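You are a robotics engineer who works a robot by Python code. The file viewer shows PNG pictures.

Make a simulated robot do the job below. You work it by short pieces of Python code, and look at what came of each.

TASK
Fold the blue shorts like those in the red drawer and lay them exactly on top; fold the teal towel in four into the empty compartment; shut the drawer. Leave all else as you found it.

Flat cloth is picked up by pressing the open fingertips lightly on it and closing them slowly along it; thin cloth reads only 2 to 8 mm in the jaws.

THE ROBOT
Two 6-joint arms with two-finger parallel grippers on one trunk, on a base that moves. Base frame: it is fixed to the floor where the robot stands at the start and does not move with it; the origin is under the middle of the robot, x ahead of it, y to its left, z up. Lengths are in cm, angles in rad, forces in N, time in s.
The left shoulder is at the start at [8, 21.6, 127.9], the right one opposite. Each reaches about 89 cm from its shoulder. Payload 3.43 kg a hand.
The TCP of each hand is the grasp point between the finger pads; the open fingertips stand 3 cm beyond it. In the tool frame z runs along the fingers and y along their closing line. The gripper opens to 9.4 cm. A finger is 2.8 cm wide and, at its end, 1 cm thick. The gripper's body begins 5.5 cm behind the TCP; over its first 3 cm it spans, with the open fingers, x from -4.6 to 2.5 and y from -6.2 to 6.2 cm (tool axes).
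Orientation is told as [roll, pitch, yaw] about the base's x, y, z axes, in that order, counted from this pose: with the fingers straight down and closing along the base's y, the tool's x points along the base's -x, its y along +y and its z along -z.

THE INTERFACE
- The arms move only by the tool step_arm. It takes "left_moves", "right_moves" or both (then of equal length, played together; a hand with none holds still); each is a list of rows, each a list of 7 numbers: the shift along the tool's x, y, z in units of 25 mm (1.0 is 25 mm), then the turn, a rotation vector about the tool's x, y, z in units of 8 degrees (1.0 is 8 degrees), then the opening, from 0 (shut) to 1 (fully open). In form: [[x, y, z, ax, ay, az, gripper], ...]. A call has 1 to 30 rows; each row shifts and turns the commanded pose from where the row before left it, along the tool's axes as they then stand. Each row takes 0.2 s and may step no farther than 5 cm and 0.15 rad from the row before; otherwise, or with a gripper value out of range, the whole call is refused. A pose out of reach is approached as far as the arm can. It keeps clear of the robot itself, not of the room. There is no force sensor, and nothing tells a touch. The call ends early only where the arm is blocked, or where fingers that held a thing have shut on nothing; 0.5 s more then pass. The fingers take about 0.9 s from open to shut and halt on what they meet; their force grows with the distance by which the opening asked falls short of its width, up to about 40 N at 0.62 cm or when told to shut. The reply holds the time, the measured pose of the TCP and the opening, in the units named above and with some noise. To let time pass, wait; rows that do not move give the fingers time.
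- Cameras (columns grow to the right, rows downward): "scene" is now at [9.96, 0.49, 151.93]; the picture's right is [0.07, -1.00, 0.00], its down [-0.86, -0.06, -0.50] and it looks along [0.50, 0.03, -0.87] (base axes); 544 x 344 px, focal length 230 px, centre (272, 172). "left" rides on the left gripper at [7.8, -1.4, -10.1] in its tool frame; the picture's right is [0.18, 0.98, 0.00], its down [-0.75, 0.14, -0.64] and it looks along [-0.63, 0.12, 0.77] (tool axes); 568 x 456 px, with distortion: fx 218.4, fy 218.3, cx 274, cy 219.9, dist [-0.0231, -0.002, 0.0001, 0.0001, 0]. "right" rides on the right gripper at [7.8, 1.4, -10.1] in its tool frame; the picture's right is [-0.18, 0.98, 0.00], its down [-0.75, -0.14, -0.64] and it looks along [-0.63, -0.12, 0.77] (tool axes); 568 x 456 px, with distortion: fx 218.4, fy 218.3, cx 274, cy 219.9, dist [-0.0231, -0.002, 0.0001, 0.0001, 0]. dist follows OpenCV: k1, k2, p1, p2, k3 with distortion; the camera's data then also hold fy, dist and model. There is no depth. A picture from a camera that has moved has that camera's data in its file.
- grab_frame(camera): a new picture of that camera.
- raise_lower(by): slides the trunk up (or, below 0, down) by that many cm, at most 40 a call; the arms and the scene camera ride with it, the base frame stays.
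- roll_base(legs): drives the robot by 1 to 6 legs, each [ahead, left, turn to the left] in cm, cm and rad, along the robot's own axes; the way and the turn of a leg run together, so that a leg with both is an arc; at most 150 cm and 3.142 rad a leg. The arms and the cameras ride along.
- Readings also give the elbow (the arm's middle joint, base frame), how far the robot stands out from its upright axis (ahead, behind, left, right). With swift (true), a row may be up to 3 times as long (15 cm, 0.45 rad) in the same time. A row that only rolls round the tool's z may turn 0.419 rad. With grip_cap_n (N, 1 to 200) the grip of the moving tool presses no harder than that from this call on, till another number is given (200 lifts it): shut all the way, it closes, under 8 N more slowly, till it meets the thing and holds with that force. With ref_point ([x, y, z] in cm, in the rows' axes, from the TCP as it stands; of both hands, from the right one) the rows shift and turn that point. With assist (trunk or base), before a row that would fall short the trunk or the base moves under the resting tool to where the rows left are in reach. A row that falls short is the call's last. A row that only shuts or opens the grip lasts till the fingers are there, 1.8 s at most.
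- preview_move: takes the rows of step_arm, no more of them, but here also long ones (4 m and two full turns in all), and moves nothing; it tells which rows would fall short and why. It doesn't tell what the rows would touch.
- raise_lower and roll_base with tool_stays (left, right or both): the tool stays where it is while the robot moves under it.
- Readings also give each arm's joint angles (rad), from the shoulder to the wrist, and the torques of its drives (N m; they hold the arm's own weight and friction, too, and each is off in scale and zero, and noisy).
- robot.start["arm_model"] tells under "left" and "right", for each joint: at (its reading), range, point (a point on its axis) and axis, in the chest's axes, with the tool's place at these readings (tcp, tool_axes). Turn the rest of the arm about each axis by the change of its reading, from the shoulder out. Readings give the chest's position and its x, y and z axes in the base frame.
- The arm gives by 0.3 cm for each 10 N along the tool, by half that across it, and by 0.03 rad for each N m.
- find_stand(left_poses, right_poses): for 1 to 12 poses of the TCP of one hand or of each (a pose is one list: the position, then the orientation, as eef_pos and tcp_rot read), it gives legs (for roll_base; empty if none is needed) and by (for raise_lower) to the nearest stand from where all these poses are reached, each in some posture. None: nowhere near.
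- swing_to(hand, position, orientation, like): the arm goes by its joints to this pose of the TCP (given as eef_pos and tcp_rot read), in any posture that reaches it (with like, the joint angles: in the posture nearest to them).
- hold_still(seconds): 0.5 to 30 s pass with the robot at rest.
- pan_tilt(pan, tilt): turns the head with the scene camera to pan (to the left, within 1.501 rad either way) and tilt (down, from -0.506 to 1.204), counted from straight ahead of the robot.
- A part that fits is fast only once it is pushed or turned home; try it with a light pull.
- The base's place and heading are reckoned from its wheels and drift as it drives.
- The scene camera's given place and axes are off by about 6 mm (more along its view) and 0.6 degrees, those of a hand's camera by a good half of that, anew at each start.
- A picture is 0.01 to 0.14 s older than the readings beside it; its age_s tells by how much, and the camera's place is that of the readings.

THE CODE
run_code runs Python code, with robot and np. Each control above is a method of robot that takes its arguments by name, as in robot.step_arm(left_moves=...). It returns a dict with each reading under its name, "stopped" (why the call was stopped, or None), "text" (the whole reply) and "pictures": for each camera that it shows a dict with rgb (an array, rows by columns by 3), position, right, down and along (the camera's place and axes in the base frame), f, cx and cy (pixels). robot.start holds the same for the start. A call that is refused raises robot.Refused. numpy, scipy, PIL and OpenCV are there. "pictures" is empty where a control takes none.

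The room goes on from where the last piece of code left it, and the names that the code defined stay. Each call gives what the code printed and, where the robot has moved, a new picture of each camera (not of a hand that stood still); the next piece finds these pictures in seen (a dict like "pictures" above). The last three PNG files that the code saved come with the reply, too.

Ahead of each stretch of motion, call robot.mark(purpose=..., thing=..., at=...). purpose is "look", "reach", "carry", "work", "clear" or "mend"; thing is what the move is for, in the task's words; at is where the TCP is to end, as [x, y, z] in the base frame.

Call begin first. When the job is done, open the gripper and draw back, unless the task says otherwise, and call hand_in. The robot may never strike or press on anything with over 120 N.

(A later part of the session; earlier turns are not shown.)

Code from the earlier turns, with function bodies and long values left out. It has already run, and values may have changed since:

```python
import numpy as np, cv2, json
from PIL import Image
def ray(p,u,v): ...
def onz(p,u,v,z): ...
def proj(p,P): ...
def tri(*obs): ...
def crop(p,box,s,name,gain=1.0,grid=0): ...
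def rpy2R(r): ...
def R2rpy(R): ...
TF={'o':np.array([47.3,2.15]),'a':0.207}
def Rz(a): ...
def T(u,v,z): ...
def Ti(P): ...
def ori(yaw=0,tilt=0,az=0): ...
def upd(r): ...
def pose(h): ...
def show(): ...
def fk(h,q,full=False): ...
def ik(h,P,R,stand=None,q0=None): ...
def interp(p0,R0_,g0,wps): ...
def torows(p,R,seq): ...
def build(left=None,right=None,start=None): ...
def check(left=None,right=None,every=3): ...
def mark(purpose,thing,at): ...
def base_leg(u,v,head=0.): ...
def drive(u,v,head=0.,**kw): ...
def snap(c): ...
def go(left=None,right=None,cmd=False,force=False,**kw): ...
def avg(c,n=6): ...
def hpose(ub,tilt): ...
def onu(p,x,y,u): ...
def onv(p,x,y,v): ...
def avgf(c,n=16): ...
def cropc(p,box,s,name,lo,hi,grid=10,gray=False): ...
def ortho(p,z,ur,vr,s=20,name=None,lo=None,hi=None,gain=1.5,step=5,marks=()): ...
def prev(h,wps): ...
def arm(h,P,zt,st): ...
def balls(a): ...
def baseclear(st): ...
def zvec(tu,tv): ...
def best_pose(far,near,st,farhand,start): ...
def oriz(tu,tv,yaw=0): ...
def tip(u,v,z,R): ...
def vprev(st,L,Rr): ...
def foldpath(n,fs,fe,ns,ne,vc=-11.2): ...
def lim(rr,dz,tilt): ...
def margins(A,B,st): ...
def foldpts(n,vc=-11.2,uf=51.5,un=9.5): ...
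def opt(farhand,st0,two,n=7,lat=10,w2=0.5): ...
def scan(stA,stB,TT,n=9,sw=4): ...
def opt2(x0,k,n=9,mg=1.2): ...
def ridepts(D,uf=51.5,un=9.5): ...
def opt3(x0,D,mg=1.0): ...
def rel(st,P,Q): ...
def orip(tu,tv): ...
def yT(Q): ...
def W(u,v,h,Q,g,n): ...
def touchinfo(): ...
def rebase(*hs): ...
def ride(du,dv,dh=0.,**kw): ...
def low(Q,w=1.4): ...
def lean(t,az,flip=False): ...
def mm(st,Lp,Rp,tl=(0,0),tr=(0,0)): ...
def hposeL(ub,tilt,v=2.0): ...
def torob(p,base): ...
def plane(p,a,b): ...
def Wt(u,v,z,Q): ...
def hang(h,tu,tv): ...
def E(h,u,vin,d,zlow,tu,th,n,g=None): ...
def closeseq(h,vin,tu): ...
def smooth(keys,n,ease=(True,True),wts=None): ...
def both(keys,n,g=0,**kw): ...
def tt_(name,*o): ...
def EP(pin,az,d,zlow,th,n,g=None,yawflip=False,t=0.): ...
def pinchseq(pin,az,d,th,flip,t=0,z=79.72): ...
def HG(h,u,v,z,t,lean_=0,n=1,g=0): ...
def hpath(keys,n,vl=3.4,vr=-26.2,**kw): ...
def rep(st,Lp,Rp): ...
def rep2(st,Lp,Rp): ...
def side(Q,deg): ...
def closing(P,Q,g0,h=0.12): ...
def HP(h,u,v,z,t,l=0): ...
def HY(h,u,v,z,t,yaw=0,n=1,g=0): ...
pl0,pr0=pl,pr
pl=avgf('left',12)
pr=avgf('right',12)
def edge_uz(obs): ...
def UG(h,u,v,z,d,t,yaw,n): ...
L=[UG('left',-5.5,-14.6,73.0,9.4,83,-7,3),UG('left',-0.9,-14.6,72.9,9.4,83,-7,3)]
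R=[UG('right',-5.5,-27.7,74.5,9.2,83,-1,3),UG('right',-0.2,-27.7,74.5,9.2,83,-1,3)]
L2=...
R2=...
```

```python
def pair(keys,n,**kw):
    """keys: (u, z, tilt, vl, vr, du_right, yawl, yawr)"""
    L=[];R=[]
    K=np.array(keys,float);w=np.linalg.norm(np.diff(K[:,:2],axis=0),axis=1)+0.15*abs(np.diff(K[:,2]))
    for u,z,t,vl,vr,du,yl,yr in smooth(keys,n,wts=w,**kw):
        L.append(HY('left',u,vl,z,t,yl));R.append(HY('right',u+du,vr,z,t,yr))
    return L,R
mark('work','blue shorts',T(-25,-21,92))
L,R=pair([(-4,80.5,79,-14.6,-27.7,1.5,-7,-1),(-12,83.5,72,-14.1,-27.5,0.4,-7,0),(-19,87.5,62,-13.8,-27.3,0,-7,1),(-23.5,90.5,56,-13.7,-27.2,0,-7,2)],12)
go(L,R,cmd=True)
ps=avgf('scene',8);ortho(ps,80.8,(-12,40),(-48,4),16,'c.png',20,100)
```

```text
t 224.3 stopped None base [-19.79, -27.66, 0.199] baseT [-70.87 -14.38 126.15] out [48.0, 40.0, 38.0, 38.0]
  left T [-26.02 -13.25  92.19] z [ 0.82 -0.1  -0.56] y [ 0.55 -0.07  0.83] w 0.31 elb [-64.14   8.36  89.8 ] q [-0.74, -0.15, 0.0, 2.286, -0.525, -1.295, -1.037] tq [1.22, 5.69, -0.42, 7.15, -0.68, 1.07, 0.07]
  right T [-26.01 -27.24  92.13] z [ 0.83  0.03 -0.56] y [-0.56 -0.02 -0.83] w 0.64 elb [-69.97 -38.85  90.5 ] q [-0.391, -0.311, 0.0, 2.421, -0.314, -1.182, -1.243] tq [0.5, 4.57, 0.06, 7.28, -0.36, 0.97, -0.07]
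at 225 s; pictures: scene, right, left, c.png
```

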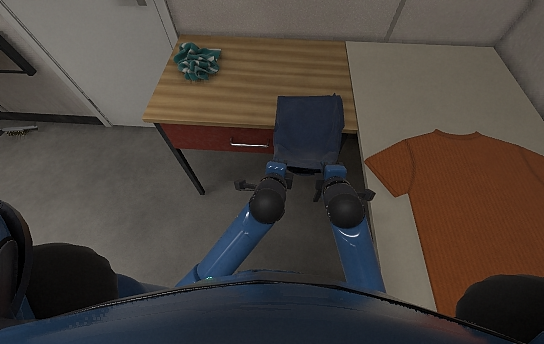

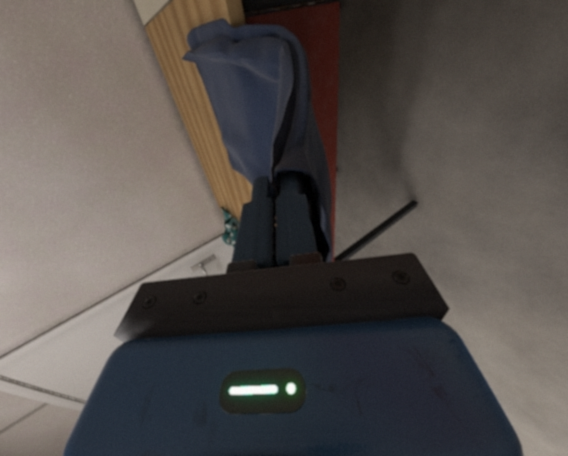

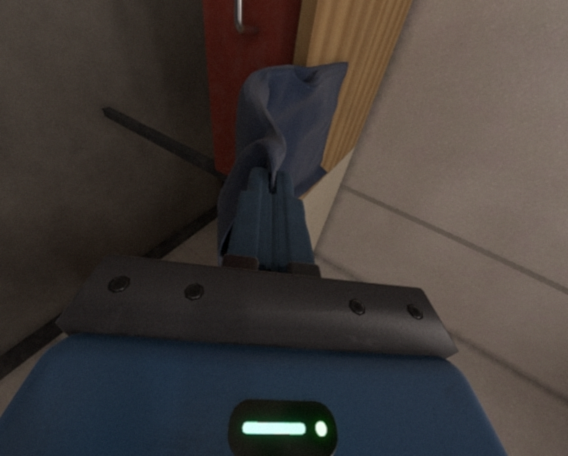

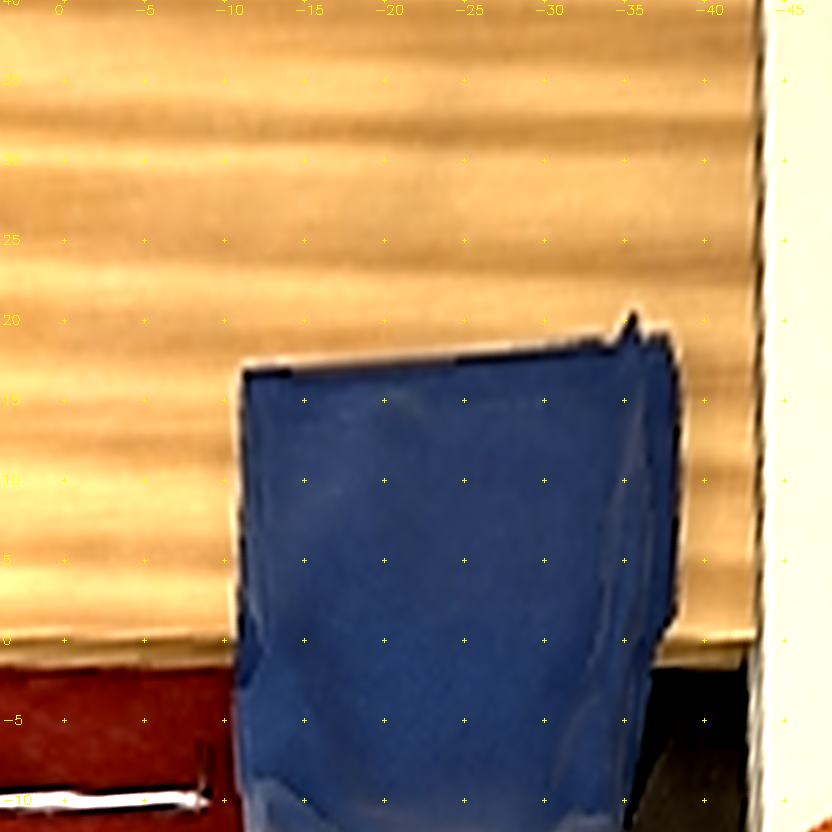

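```python
mark('work','blue shorts',T(7,-21,98))
L,R=pair([(-23.5,90.5,56,-13.7,-27.2,0,-7,2),(-24.6,91.1,55,-13.6,-27.1,-0.3,-7,2)],2,ease=(False,False))
L2,R2=pair([(-24.6,91.1,55,-13.6,-27.1,-0.3,-7,2),(-20.5,94.3,52,-13.6,-27.1,-0.2,-7,2),(-16,96.2,47,-13.6,-27.1,0,-7,2)],6)
go(L+L2,R+R2,cmd=True)
ride(24,0)
ps=avgf('scene',8);ortho(ps,80.8,(-12,40),(-48,4),16,'c.png',20,100)
```

```text
t 226.8 stopped None base [-19.79, -27.66, 0.199] baseT [-70.84 -14.39 126.15] out [56.0, 40.0, 38.0, 38.0]
  left T [-18.21 -13.18  98.28] z [ 0.73 -0.09 -0.68] y [ 0.68 -0.09  0.73] w 0.31 elb [-53.64   1.46  91.4 ] q [-0.552, 0.199, 0.0, 2.201, -0.309, -1.625, -1.286] tq [0.48, 10.58, -0.31, 6.57, -0.5, 1.13, 0.05]
  right T [-18.23 -27.16  98.23] z [ 0.73  0.02 -0.68] y [-0.68 -0.03 -0.73] w 0.64 elb [-55.76 -33.96  90.5 ] q [-0.276, 0.105, 0.0, 2.332, -0.173, -1.632, -1.421] tq [0.58, 11.04, 0.22, 6.55, -0.21, 1.21, -0.03]
t 229.6 stopped None base [3.86, -22.48, 0.201] baseT [-46.95 -14.21 126.15] out [56.0, 40.0, 38.0, 38.0]
  left T [  5.7  -12.95  98.3 ] z [ 0.73 -0.09 -0.68] y [ 0.68 -0.09  0.73] w 0.34 elb [-29.69   1.64  91.4 ] q [-0.553, 0.199, 0.0, 2.201, -0.309, -1.623, -1.285] tq [0.55, 10.96, -0.1, 6.57, -0.5, 1.17, 0.02]
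  right T [  5.72 -26.92  98.27] z [ 0.73  0.03 -0.68] y [-0.68 -0.03 -0.73] w 0.64 elb [-31.72 -33.8   90.5 ] q [-0.274, 0.105, 0.0, 2.332, -0.173, -1.63, -1.421] tq [0.15, 11.61, 0.14, 6.74, -0.29, 1.29, 0.0]
at 230 s; pictures: scene, right, left, c.png
```

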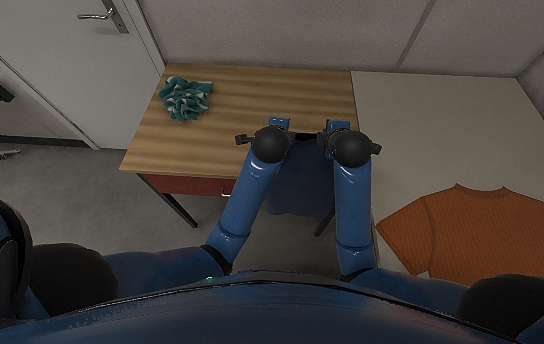

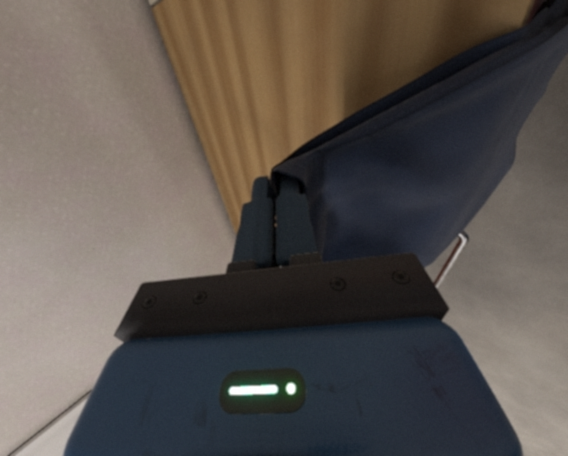

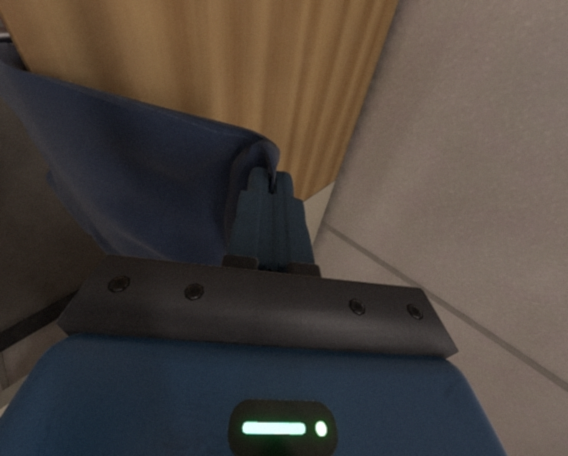

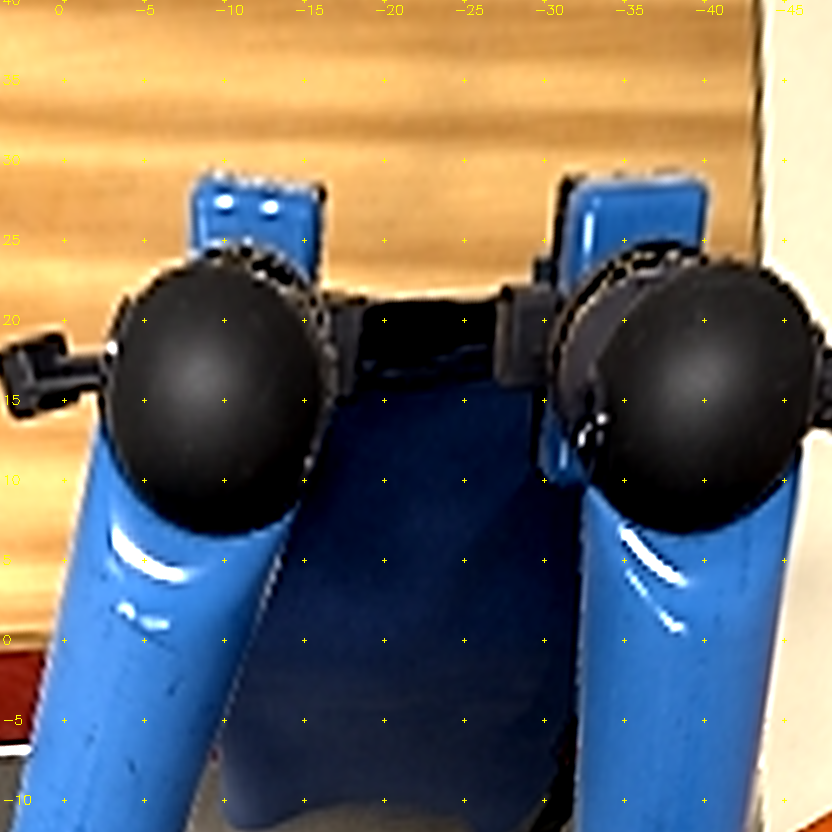

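```python
mark('mend','blue shorts',T(21,-20,129))
L,R=pair([(7.9,96.2,47,-13.3,-26.8,0,-7,2),(9,108,60,-13.3,-26.8,0,-7,2),(12,121,73,-13.3,-26.8,0,-7,2),(17,127.5,78,-13.3,-26.8,0,-7,2),(24,128.5,78,-13.3,-26.8,0,-7,2)],16)
check(L,R,4)
```

```text
left rows 16 max step 3.28 max turn 0.057
   3 [  6.01 -13.   105.33] err 0.00 q [-0.57  0.27  2.3  -0.37 -1.65 -1.33] elb [-27.73   0.09  92.28] wr [-10.73 -10.95 117.  ]
   7 [  7.6  -12.96 116.73] err 0.00 q [-0.57  0.46  2.36 -0.42 -1.67 -1.43] elb [-22.54  -3.3   95.44] wr [-11.26 -10.65 124.44]
   11 [ 12.96 -12.94 127.52] err 0.00 q [-0.51  0.72  2.22 -0.38 -1.6  -1.5 ] elb [-15.55  -5.68 101.48] wr [ -6.93 -10.5  131.88]
   15 [ 21.09 -12.94 129.12] err 0.00 q [-0.42  0.84  1.95 -0.29 -1.44 -1.47] elb [-11.96  -4.65 104.84] wr [  1.18 -10.5  133.39]
right rows 16 max step 3.28 max turn 0.057
   3 [  5.99 -26.89 105.33] err 0.00 q [-0.29  0.19  2.44 -0.21 -1.67 -1.45] elb [-29.04 -32.85  91.25] wr [-10.86 -27.47 116.99]
   7 [  7.58 -26.9  116.73] err 0.00 q [-0.29  0.41  2.5  -0.24 -1.73 -1.51] elb [-21.92 -30.69  94.4 ] wr [-11.41 -27.56 124.43]
   11 [ 12.94 -26.9  127.52] err 0.00 q [-0.25  0.69  2.35 -0.21 -1.68 -1.55] elb [-13.81 -29.32 100.66] wr [ -7.09 -27.6  131.87]
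   15 [ 21.07 -26.9  129.12] err 0.00 q [-0.2   0.81  2.06 -0.16 -1.51 -1.53] elb [-10.84 -30.02 103.79] wr [  1.02 -27.6  133.38]
every row is in reach
at 231 s; pictures: scene
```

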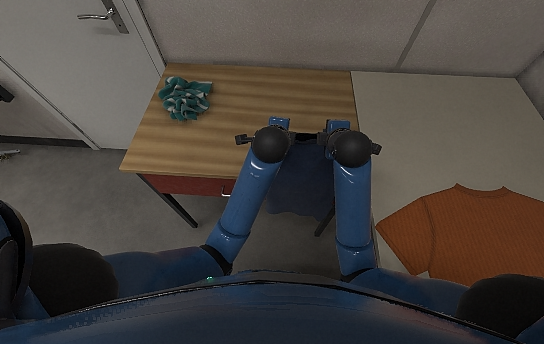

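```python
go(L,R,cmd=True)
robot.hold_still(seconds=1.5)
ps=avgf('scene',10);pl=avgf('left',8);pr=avgf('right',8)
cropc(ps,(240,20,380,160),6,'a.png',15,110)
Image.fromarray(np.hstack([pl['rgb'],pr['rgb']])).save('b.png')
```

```text
t 237.4 stopped None base [3.89, -22.47, 0.201] baseT [-46.77 -14.22 126.15] out [71.0, 40.0, 38.0, 38.0]
  left T [ 21.25 -12.92 129.05] z [ 0.97 -0.12 -0.21] y [ 0.21 -0.03  0.98] w 0.31 elb [-11.81  -4.67 104.8 ] q [-0.417, 0.843, 0.0, 1.95, -0.291, -1.447, -1.471] tq [0.55, 18.61, -0.18, 4.9, -0.28, 1.64, -0.01]
  right T [ 21.22 -26.89 129.05] z [ 0.98  0.04 -0.21] y [-0.21 -0.01 -0.98] w 0.64 elb [-10.7  -30.04 103.8 ] q [-0.202, 0.806, 0.0, 2.065, -0.159, -1.511, -1.529] tq [-0.07, 21.1, 0.17, 4.51, -0.07, 1.47, -0.04]
at 240 s; pictures: scene, right, left, a.png, b.png
```

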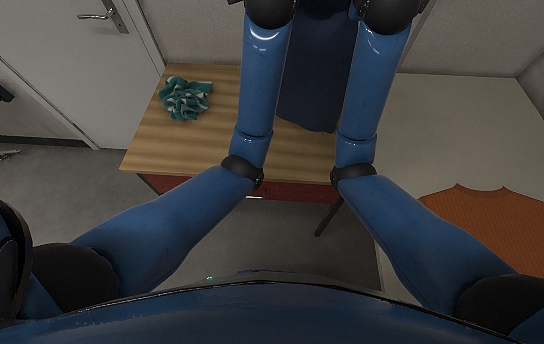

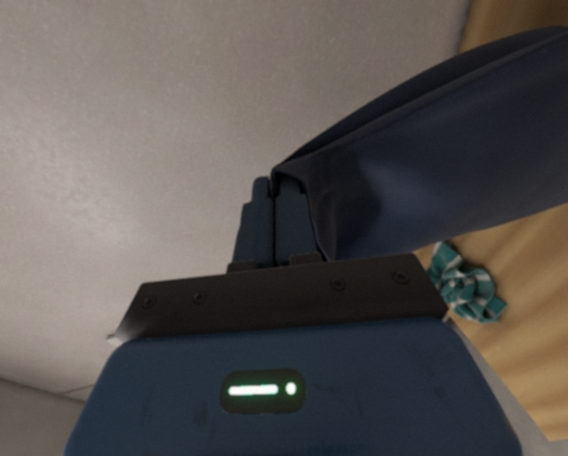

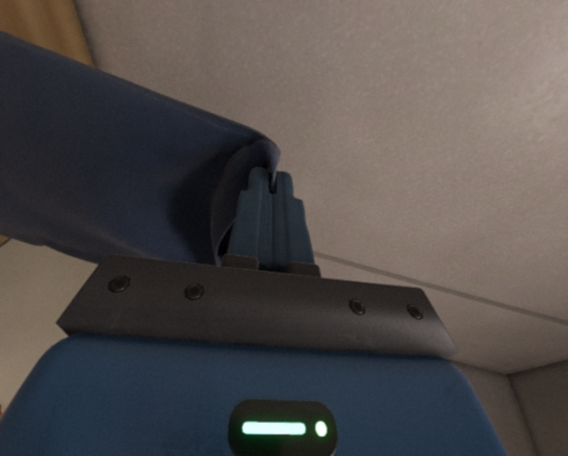

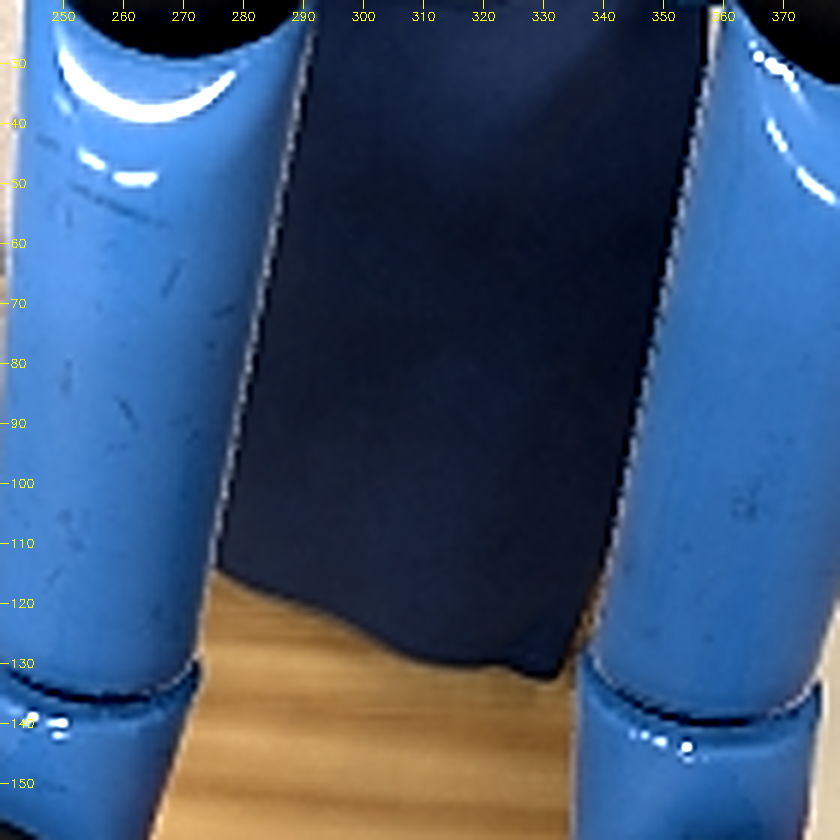

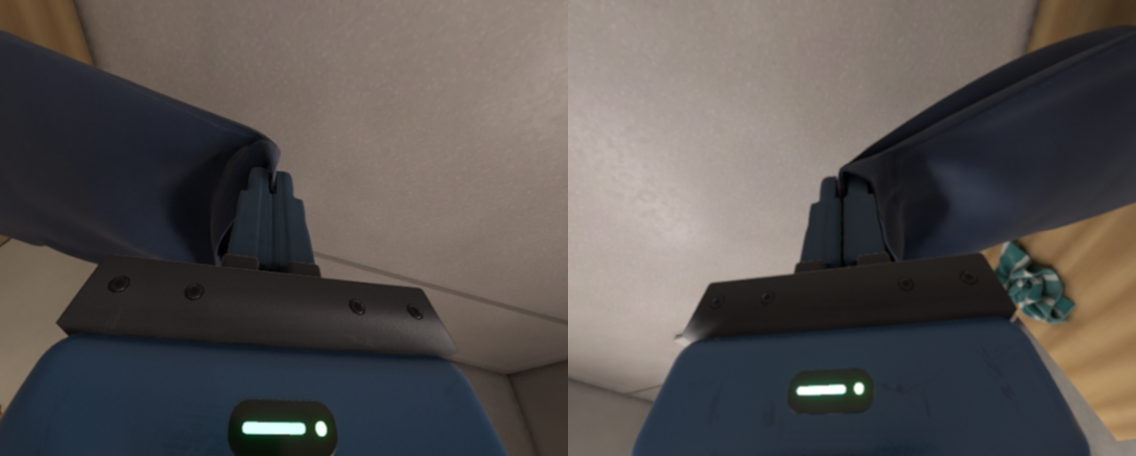

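```python
for x,y in [(276,115),(310,130),(331,133)]: print([Ti(onz(ps,x,y,z)).round(1) for z in (82,84,86)])
for zs in (141,144):
  st=(-46.8,-14.2,zs)
  for u,z,t in [(30,126,70),(20,119,60),(8,113,52),(-1,108,45),(-4.5,103.5,40),(-5.5,103.5,35),(3,102,35),(10,97.5,30),(16,90,22),(19,82,18),(19,82,8)]:
    print(zs,(u,z,t),end=' ');rep2(st,HY('left',u,-13.3,z,t,-7)[:2],HY('right',u,-26.8,z,t,2)[:2])
```

```text
[array([ 28.5, -10.8,  82. ]), array([ 26.6, -10.9,  84. ]), array([ 24.7, -11. ,  86. ])]
[array([ 21.7, -24.3,  82. ]), array([ 20., -24.,  84.]), array([ 18.3, -23.7,  86. ])]
[array([ 20.8, -32.2,  82. ]), array([ 19.1, -31.7,  84. ]), array([ 17.4, -31.1,  86. ])]
141 (30, 126, 70) {'arms': 1.9} every row is in reach
141 (20, 119, 60) {'arms': 1.8} every row is in reach
141 (8, 113, 52) {'arms': 1.7} every row is in reach
141 (-1, 108, 45) {'Rq4': -0.1, 'arms': 1.6} every row is in reach
141 (-4.5, 103.5, 40) {'Rq4': 0.5, 'arms': 1.5} every row is in reach
141 (-5.5, 103.5, 35) {'Rq4': 0.1, 'arms': 1.4} every row is in reach
141 (3, 102, 35) {'arms': 1.4} every row is in reach
141 (10, 97.5, 30) {'arms': 1.3} every row is in reach
141 (16, 90, 22) {'arms': 1.1} every row is in reach
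141 (19, 82, 18) {'Lreach': 2.0, 'arms': 1.0} every row is in reach
141 (19, 82, 8) {'Lreach': -0.7, 'Rreach': 1.8, 'arms': 0.7} every row is in reach
144 (30, 126, 70) {'arms': 1.9} every row is in reach
144 (20, 119, 60) {'arms': 1.8} every row is in reach
144 (8, 113, 52) {'arms': 1.7} every row is in reach
144 (-1, 108, 45) {'Rq4': 1.7, 'arms': 1.6} every row is in reach
144 (-4.5, 103.5, 40) {'Rq4': 2.6, 'arms': 1.5} every row is in reach
144 (-5.5, 103.5, 35) {'Rq4': 2.1, 'arms': 1.4} every row is in reach
144 (3, 102, 35) {'arms': 1.4} every row is in reach
144 (10, 97.5, 30) {'arms': 1.3} every row is in reach
144 (16, 90, 22) {'arms': 1.1} every row is in reach
144 (19, 82, 18) {'Lreach': 0.3, 'Rreach': 2.7, 'arms': 1.0} every row is in reach
144 (19, 82, 8) {'Lreach': -2.3, 'Rreach': 0.1, 'arms': 0.7} left hand would fall short: row 2 (row 2: the arm is stretched; short by 1.6 cm and 0.07 rad; the last pose is
at 240 s; pictures: scene
```

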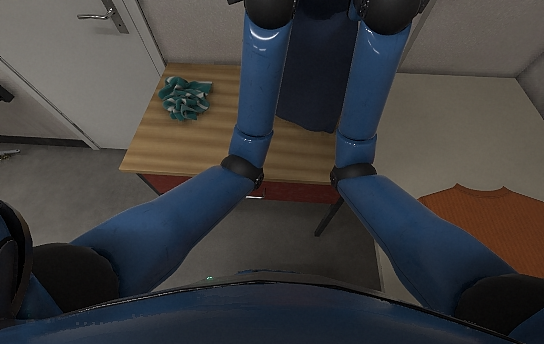

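```python
mark('mend','blue shorts',T(8,-20,122))
r=upd(robot.raise_lower(by=17,tool_stays='both'));upd(robot.grab_frame(camera='scene'));rebase('left','right');show()
vl,vr=-13.3,-26.8
L,R=pair([(24,128.5,78,vl,vr,0,-7,2),(29.5,127,72,vl-2.5,vr-2.5,0,-7,2),(30,123.8,68,vl-1.5,vr-1.5,0,-7,2),(25,121.3,64,vl+1.2,vr+1.2,0,-7,2),(17,120.5,60,vl+1.2,vr+1.2,0,-7,2),(10,120.2,57,vl+.4,vr+.4,0,-7,2)],18)
go(L,R,cmd=True)
ps=avgf('scene',8);pl=avgf('left',8);pr=avgf('right',8)
Image.fromarray(np.hstack([ortho(p,80.6,(-8,36),(-44,0),11,None,15,110) for p in (ps,pl,pr)])).save('a.png')
```

```text
t 243.3 stopped None base [3.89, -22.47, 0.201] baseT [-46.78 -14.22 143.08] out [71.0, 40.0, 38.0, 38.0]
  left T [ 21.19 -12.91 128.99] z [ 0.97 -0.12 -0.21] y [ 0.21 -0.03  0.98] w 0.31 elb [-20.87  -0.62 112.4 ] q [-0.417, 0.468, 0.0, 1.932, -0.332, -1.073, -1.346] tq [0.81, 16.45, -0.2, 7.5, -0.31, 1.52, -0.06]
  right T [ 21.16 -26.81 129.  ] z [ 0.98  0.04 -0.21] y [-0.21 -0.01 -0.98] w 0.64 elb [-21.58 -32.25 111.2 ] q [-0.204, 0.405, 0.0, 2.046, -0.182, -1.098, -1.456] tq [0.01, 17.97, 0.3, 7.27, -0.15, 1.48, -0.07]
t 247.4 stopped None base [3.89, -22.47, 0.201] baseT [-46.81 -14.2  143.07] out [58.0, 40.0, 38.0, 38.0]
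  left T [  7.46 -12.59 121.92] z [ 0.83 -0.1  -0.54] y [ 0.54 -0.06  0.84] w 0.31 elb [-27.68   0.5  109.1 ] q [-0.546, 0.264, 0.0, 2.271, -0.354, -1.581, -1.33] tq [0.91, 12.17, -0.32, 5.8, -0.27, 1.07, -0.03]
  right T [  7.43 -26.45 121.96] z [ 0.84  0.03 -0.54] y [-0.54 -0.01 -0.84] w 0.62 elb [-29.06 -32.83 108.1 ] q [-0.295, 0.183, 0.0, 2.396, -0.22, -1.592, -1.431] tq [0.33, 12.33, 0.13, 5.9, -0.17, 1.3, -0.04]
at 248 s; pictures: scene, right, left, a.png
```

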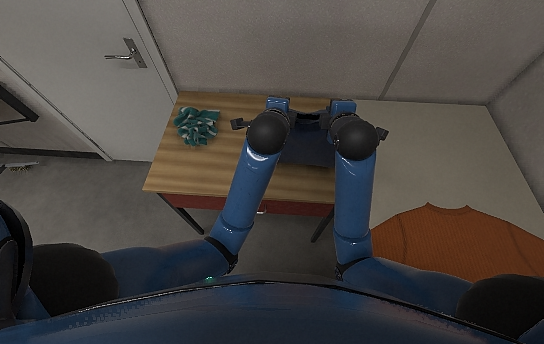

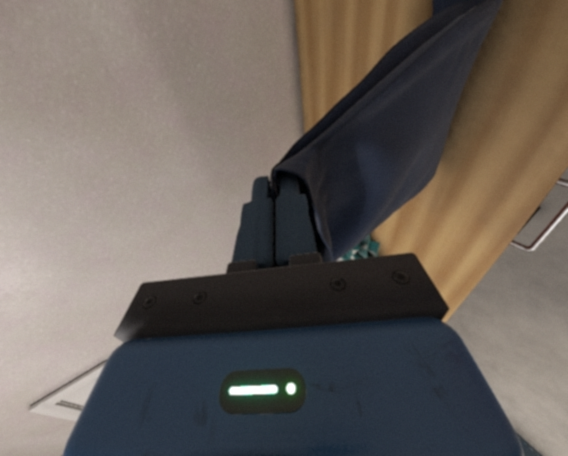

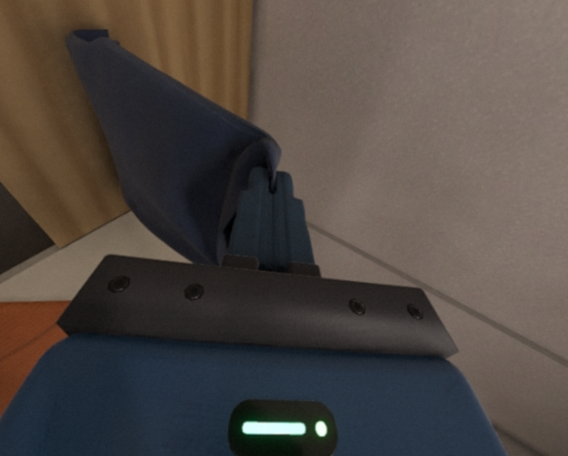

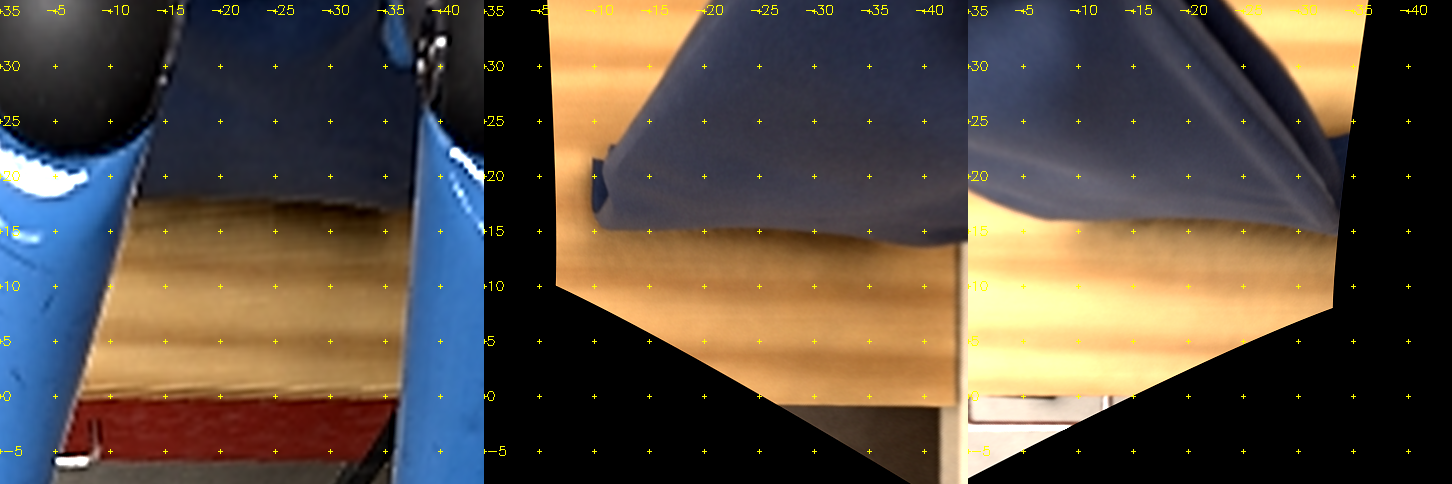

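```python
mark('work','blue shorts',T(-6,-20,108))
vl,vr=-12.9,-26.4
L,R=pair([(10,120.2,57,vl,vr,0,-7,2),(4.8,120,51,vl,vr,-0.2,-7,2),(2.6,115,47,vl,vr,-0.2,-7,2),(-1,109.5,43,vl,vr,0,-7,2),(-3.8,105.5,39,vl,vr,0,-7,2)],13)
go(L,R,cmd=True)
ps=avgf('scene',8);pl=avgf('left',8);pr=avgf('right',8)
Image.fromarray(np.hstack([ortho(p,80.6,(-8,36),(-44,0),11,None,15,110) for p in (ps,pl,pr)])).save('a.png')
```

```text
t 251.4 stopped None base [3.89, -22.47, 0.201] baseT [-46.83 -14.21 143.08] out [44.0, 40.0, 38.0, 38.0]
  left T [ -5.74 -12.73 107.87] z [ 0.63 -0.08 -0.78] y [ 0.77 -0.09  0.63] w 0.31 elb [-38.56   7.08 106.7 ] q [-0.738, -0.091, 0.0, 2.344, -0.374, -1.658, -1.1] tq [0.49, 6.74, -0.04, 6.55, -0.27, 0.7, -0.05]
  right T [ -5.77 -26.38 107.98] z [ 0.63  0.02 -0.77] y [-0.77 -0.02 -0.63] w 0.62 elb [-43.6  -37.85 107.01] q [-0.422, -0.243, 0.0, 2.485, -0.244, -1.593, -1.264] tq [-0.25, 5.19, 0.12, 7.26, -0.3, 0.7, -0.03]
at 252 s; pictures: scene, right, left, a.png
```

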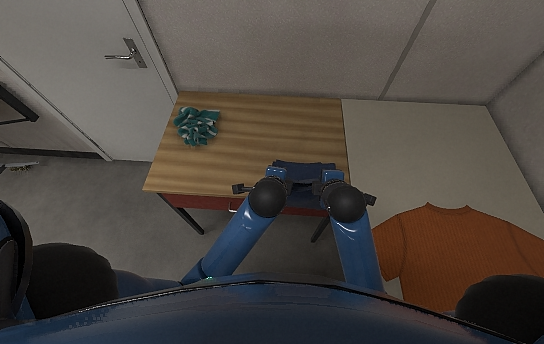

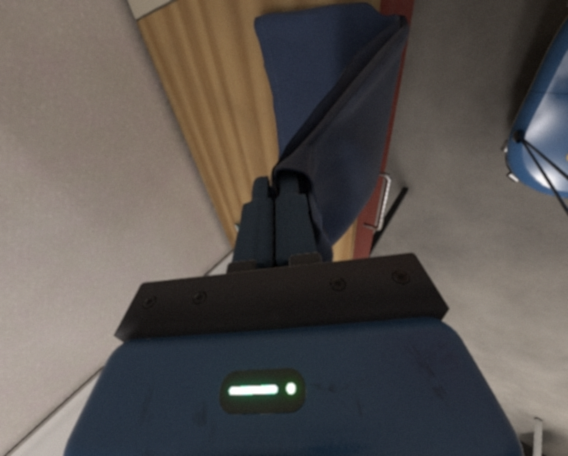

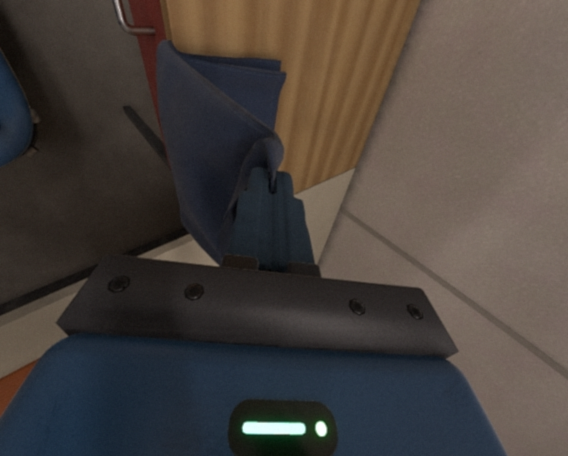

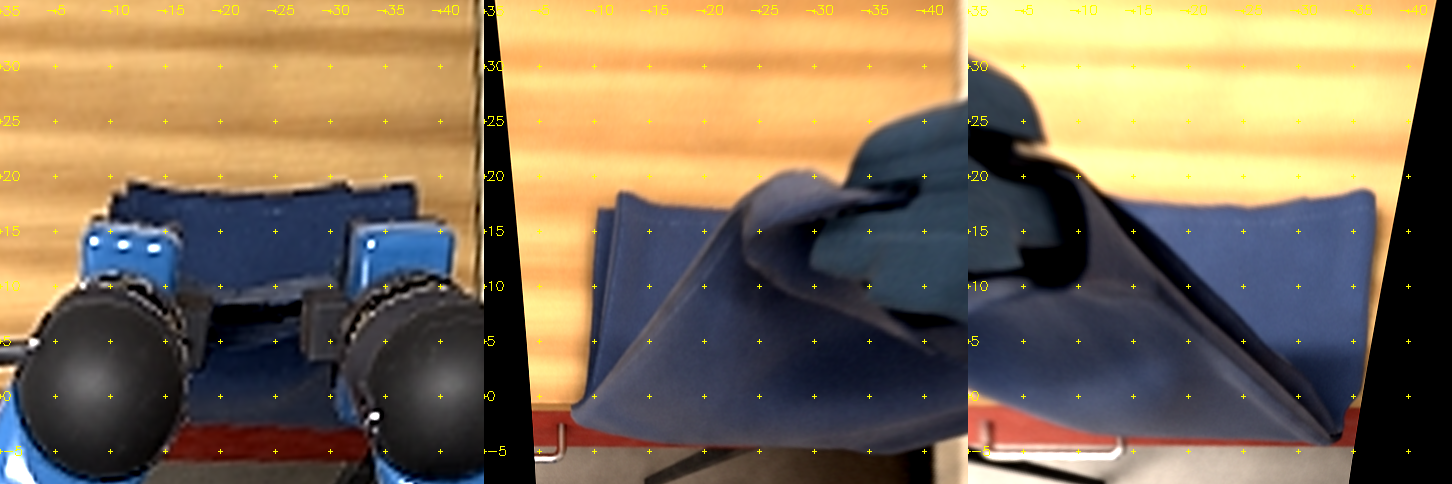

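```python
mark('work','blue shorts',T(9,-20,99))
L,R=pair([(-3.8,105.5,39,vl,vr,0,-7,2),(-3.8,102,37,vl,vr,0,-7,2),(3.5,100,33,vl,vr,0,-6,2),(10.2,96.3,28,vl,vr,0,-5,2)],8)
go(L,R,cmd=True)
ps=avgf('scene',8);pl=avgf('left',8);pr=avgf('right',8)
Image.fromarray(np.hstack([ortho(p,80.6,(-12,32),(-44,0),11,None,15,110) for p in (ps,pl,pr)])).save('a.png')
```

```text
t 254.5 stopped None base [3.89, -22.47, 0.201] baseT [-46.82 -14.2  143.07] out [58.0, 40.0, 38.0, 38.0]
  left T [  8.8  -12.87  98.99] z [ 0.47 -0.05 -0.88] y [ 0.88 -0.08  0.47] w 0.31 elb [-28.37   2.08 108.6 ] q [-0.468, 0.227, 0.0, 1.73, -0.171, -1.492, -1.216] tq [0.55, 12.89, -0.37, 7.16, -0.3, 0.78, 0.05]
  right T [  8.85 -26.4   99.03] z [ 0.47  0.01 -0.88] y [-0.88 -0.03 -0.47] w 0.62 elb [-30.48 -33.75 107.7 ] q [-0.236, 0.138, 0.0, 1.85, -0.094, -1.51, -1.388] tq [0.2, 13.46, 0.21, 7.37, -0.14, 0.71, 0.03]
at 256 s; pictures: scene, right, left, a.png
```

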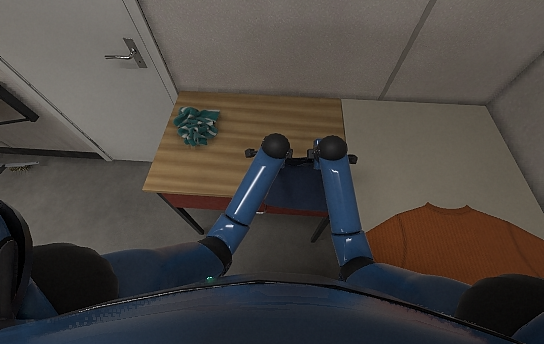

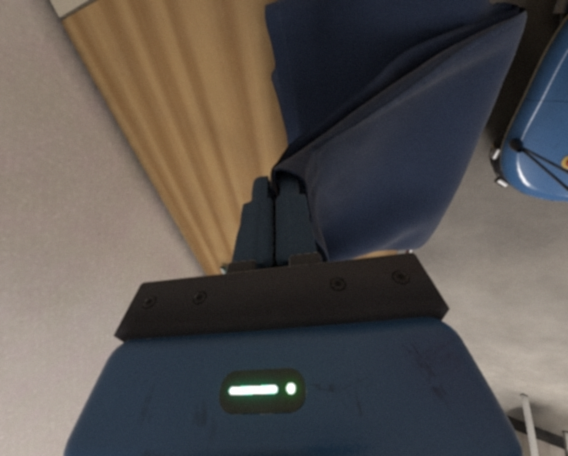

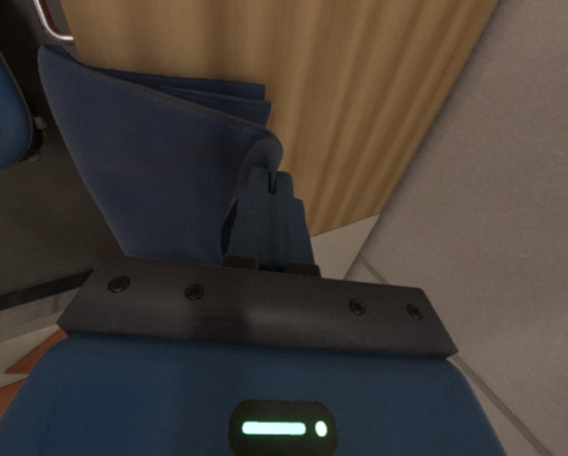

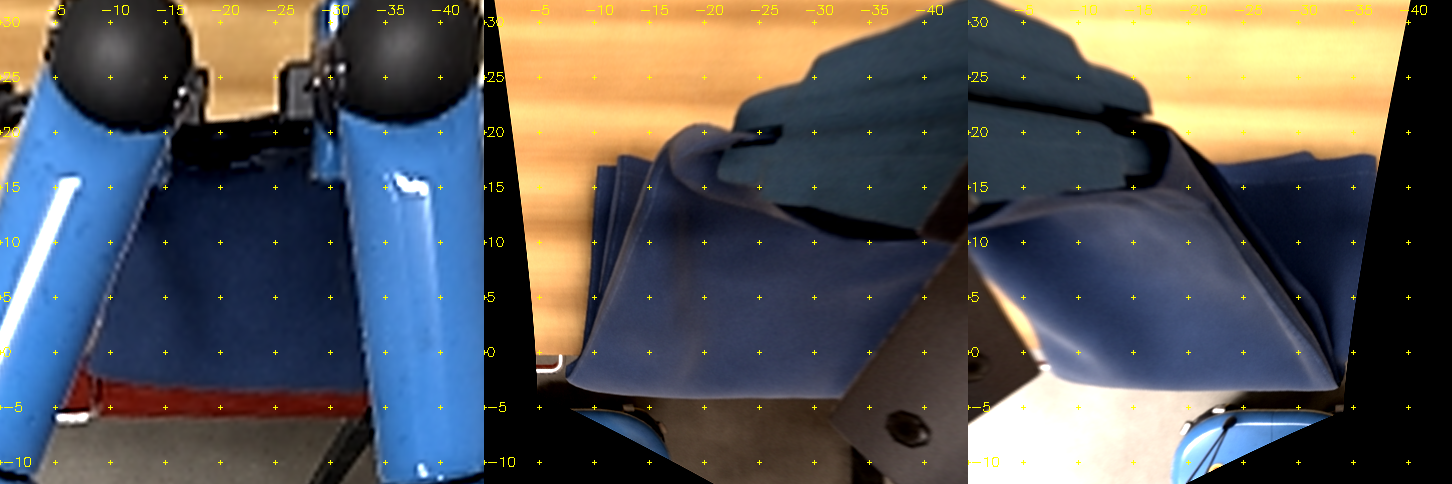

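```python
mark('work','blue shorts',T(17.5,-17.5,85.5))
r=upd(robot.raise_lower(by=-15,tool_stays='both'));upd(robot.grab_frame(camera='scene'));rebase('left','right')
def HL(h,u,v,z,t,l,n=1,g=0): return HG(h,u,v,z,t,l,n,g)
L=[];R=[]
for u,z,t,dv in smooth([(10.2,96.3,28,0),(14.8,90.5,14,1.3),(16.8,85.5,2,2.0),(17.2,82.6,-7,2.2)],9,wts=[8,6,4]):
    L.append(HL('left',u,vl+dv,z,t,4));R.append(HL('right',u,vr+dv-0.2,z,t,1.5))
go(L,R,cmd=True)
ps=avgf('scene',8);pl=avgf('left',8);pr=avgf('right',8)
Image.fromarray(np.hstack([ortho(p,81.5,(-12,32),(-44,0),11,None,15,110) for p in (ps,pl,pr)])).save('a.png')
```

```text
t 261.0 stopped None base [3.89, -22.47, 0.201] baseT [-46.8  -14.2  128.25] out [72.0, 40.0, 38.0, 38.0]
  left T [ 17.56 -10.48  85.58] z [-0.12 -0.07 -0.99] y [ 0.99 -0.   -0.12] w 0.34 elb [-10.82  -0.48 106.3 ] q [-0.271, 0.822, 0.0, 0.852, 0.099, -1.772, -1.283] tq [-0.06, 18.58, -0.17, 6.27, -0.01, -0.26, 0.05]
  right T [ 17.55 -24.49  85.6 ] z [-0.12  0.03 -0.99] y [-0.99 -0.    0.12] w 0.62 elb [-11.47 -30.8  104.7 ] q [-0.182, 0.766, 0.0, 0.96, 0.052, -1.836, -1.379] tq [0.01, 21.17, 0.29, 6.65, 0.01, -0.36, 0.04]
at 261 s; pictures: scene, right, left, a.png
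```

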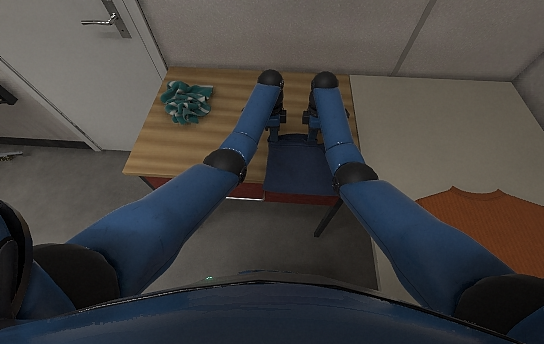

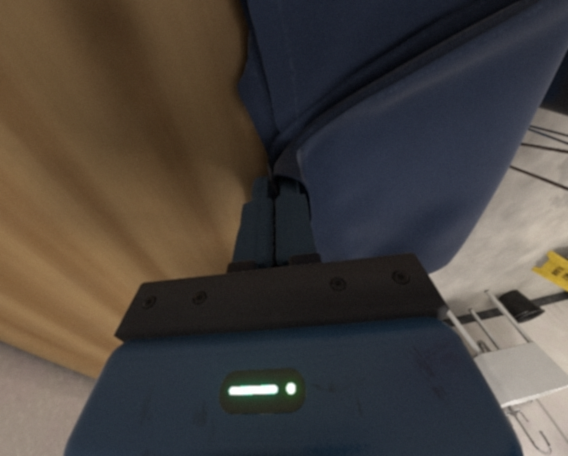

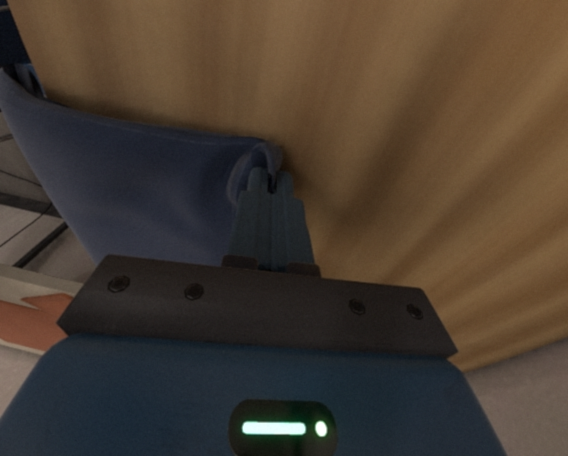

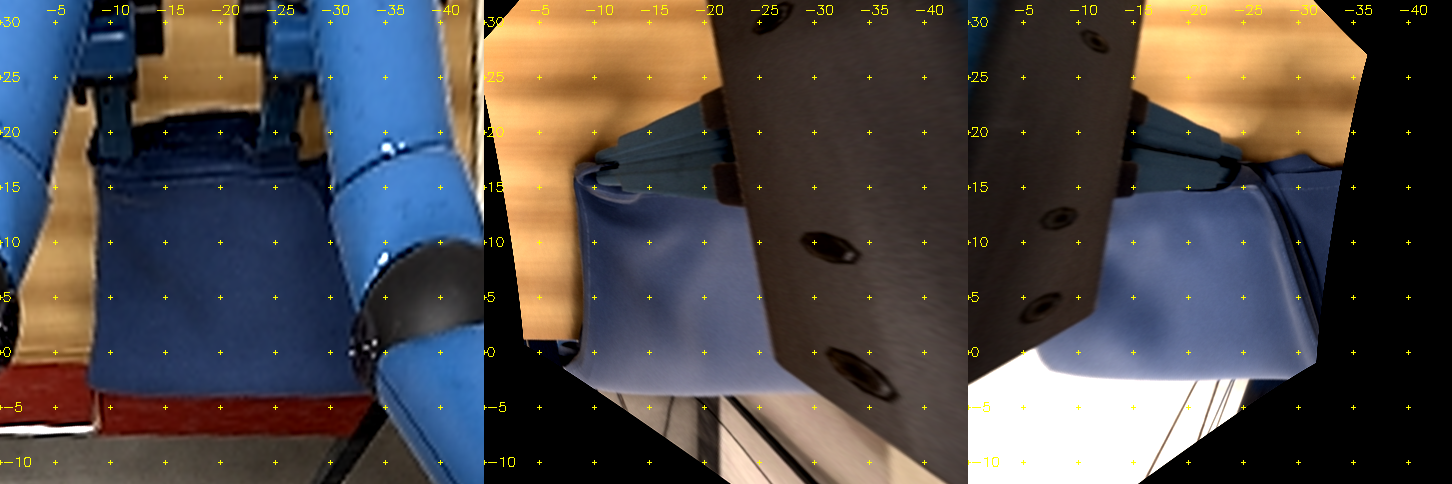

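```python
mark('clear','blue shorts',T(25,-17.5,88))
vL,vR=vl+2.2,vr+2.0
L=[HL('left',18.2,vL,82.6,-3,4,3,0.25),HL('left',19.4,vL,82.7,2,4,2,0.45),HL('left',23.5,vL,82.9,14,4,3,0.45),HL('left',25.5,vL+0.5,86.5,22,4,3,0.45)]
R=[HL('right',18.2,vR,82.6,-3,1.5,3,0.25),HL('right',19.4,vR,82.7,2,1.5,2,0.45),HL('right',23.5,vR,82.9,14,1.5,3,0.45),HL('right',25.5,vR-0.5,86.5,22,1.5,3,0.45)]
go(L,R,cmd=True)
ps=avgf('scene',8);pl=avgf('left',8);pr=avgf('right',8)
Image.fromarray(np.hstack([ortho(p,81.5,(-12,32),(-44,0),11,None,15,110) for p in (ps,pl,pr)])).save('a.png')
```

```text
t 264.0 stopped None base [3.89, -22.47, 0.201] baseT [-46.82 -14.21 128.25] out [75.0, 40.0, 38.0, 38.0]
  left T [24.31 -9.97 89.21] z [ 0.37 -0.06 -0.93] y [0.93 0.03 0.37] w 4.2 elb [-13.59  -0.01 103.  ] q [-0.281, 0.703, 0.0, 1.148, -0.047, -1.47, -1.274] tq [0.66, 19.54, -0.57, 7.26, -0.1, 0.63, -0.01]
  right T [ 24.36 -24.98  89.34] z [ 0.37  0.02 -0.93] y [-0.93  0.01 -0.37] w 4.23 elb [-14.1  -31.17 101.9 ] q [-0.185, 0.661, 0.0, 1.229, -0.045, -1.506, -1.386] tq [-0.13, 21.49, 0.01, 7.01, -0.16, 0.38, -0.01]
at 264 s; pictures: scene, right, left, a.png
```

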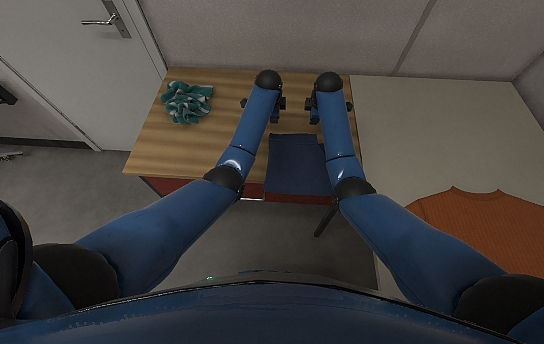

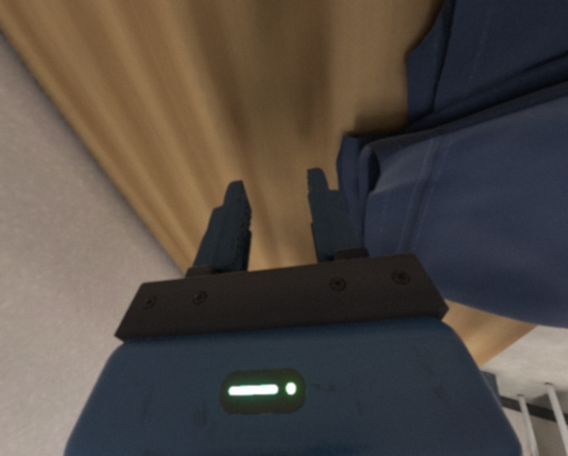

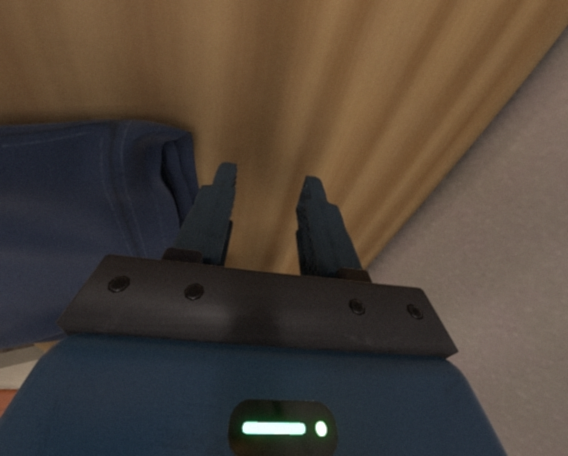

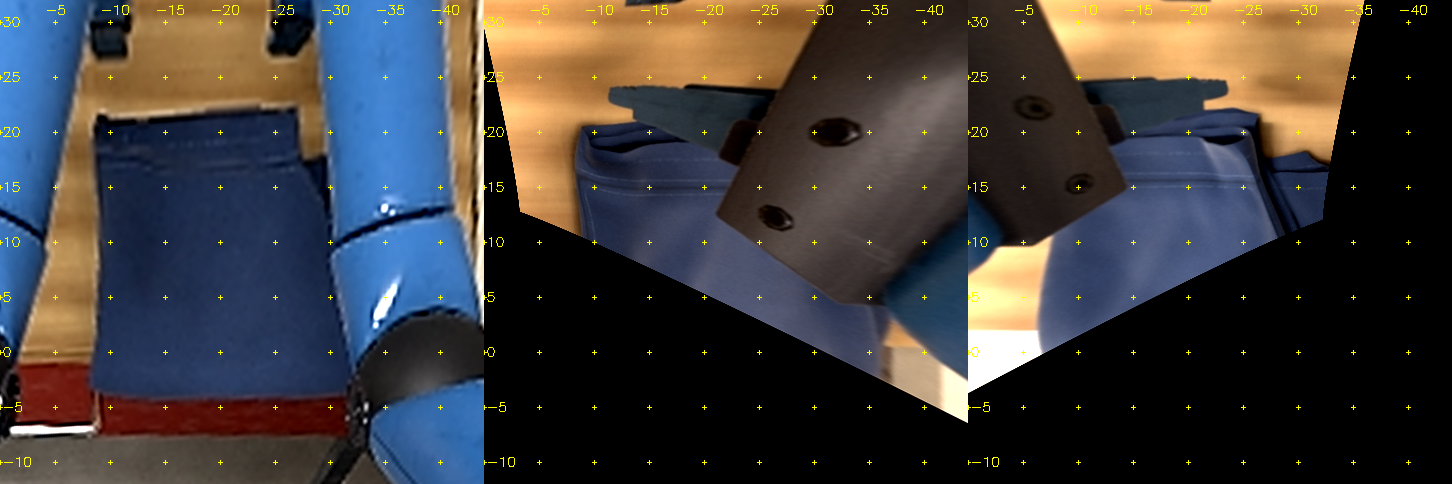

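```python
mark('reach','red drawer',T(-8,4,75))
r=upd(robot.raise_lower(by=8))
drive(-59.5,-14.4)
upd(robot.grab_frame(camera='scene'));rebase('left','right')
P,Q=hposeL(-3.6,50,4.0)
L=[HY('left',3,-4,92,32,0,3,0.42),HY('left',-8,2,86,44,0,4,0.4),(P-6*Q[:,2],Q,0.38,4)]
R=[HY('right',6,-27,93,34,0,3,0.5),HY('right',-3,-29.5,91,48,0,4,0.6),HY('right',-9,-30.5,88.5,62,0,4,0.7)]
check(L,R,4)
```

```text
t 267.5 stopped None base [-8.82, -25.88, 0.207] baseT [-59.99 -14.7  136.1 ] out [75.0, 40.0, 38.0, 38.0]
  left T [ 11.18 -10.22  97.25] z [ 0.37 -0.06 -0.93] y [0.93 0.03 0.37] w 4.2 elb [-26.63  -0.33 110.9 ] q [-0.281, 0.705, 0.0, 1.148, -0.047, -1.471, -1.274] tq [0.6, 18.96, -0.42, 7.56, -0.14, 0.68, 0.01]
  right T [ 11.27 -25.27  97.36] z [ 0.38  0.02 -0.93] y [-0.93  0.01 -0.38] w 4.23 elb [-27.17 -31.59 109.8 ] q [-0.185, 0.661, 0.0, 1.23, -0.045, -1.51, -1.386] tq [-0.17, 20.98, 0.2, 7.44, -0.05, 0.52, 0.0]
left rows 11 max step 3.97 max turn 0.063
   3 [-1.46 -2.5  92.95] err 0.00 q [-0.24  0.15  1.81 -0.14 -1.37 -1.35] elb [-43.08   4.71 100.89] wr [-13.23  -2.5  109.74]
   7 [-9.84  2.5  84.71] err 0.00 q [-0.16 -0.21  1.87 -0.15 -0.88 -1.37] elb [-56.03   7.51  99.92] wr [-24.47   2.49  99.07]
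   10 [-9.12  4.   74.35] err 0.00 q [-0.11 -0.16  1.45 -0.19 -0.43 -1.33] elb [-54.19   7.1   99.76] wr [-24.82   3.99  87.53]
right rows 11 max step 2.55 max turn 0.07
   3 [  1.93 -27.62  94.87] err 0.00 q [-0.2   0.23  1.76 -0.13 -1.35 -1.38] elb [-40.45 -33.86 101.64] wr [-10.56 -27.62 111.12]
   7 [ -6.83 -29.75  92.23] err 0.00 q [-0.22 -0.15  2.   -0.21 -0.98 -1.31] elb [-53.66 -36.64  99.73] wr [-22.89 -29.75 104.99]
   10 [-11.65 -30.5   89.91] err 0.00 q [-0.25 -0.35  2.   -0.39 -0.61 -1.12] elb [-60.68 -38.52 100.82] wr [-29.76 -30.5   99.52]
every row is in reach
at 267 s; pictures: scene, right, left
```

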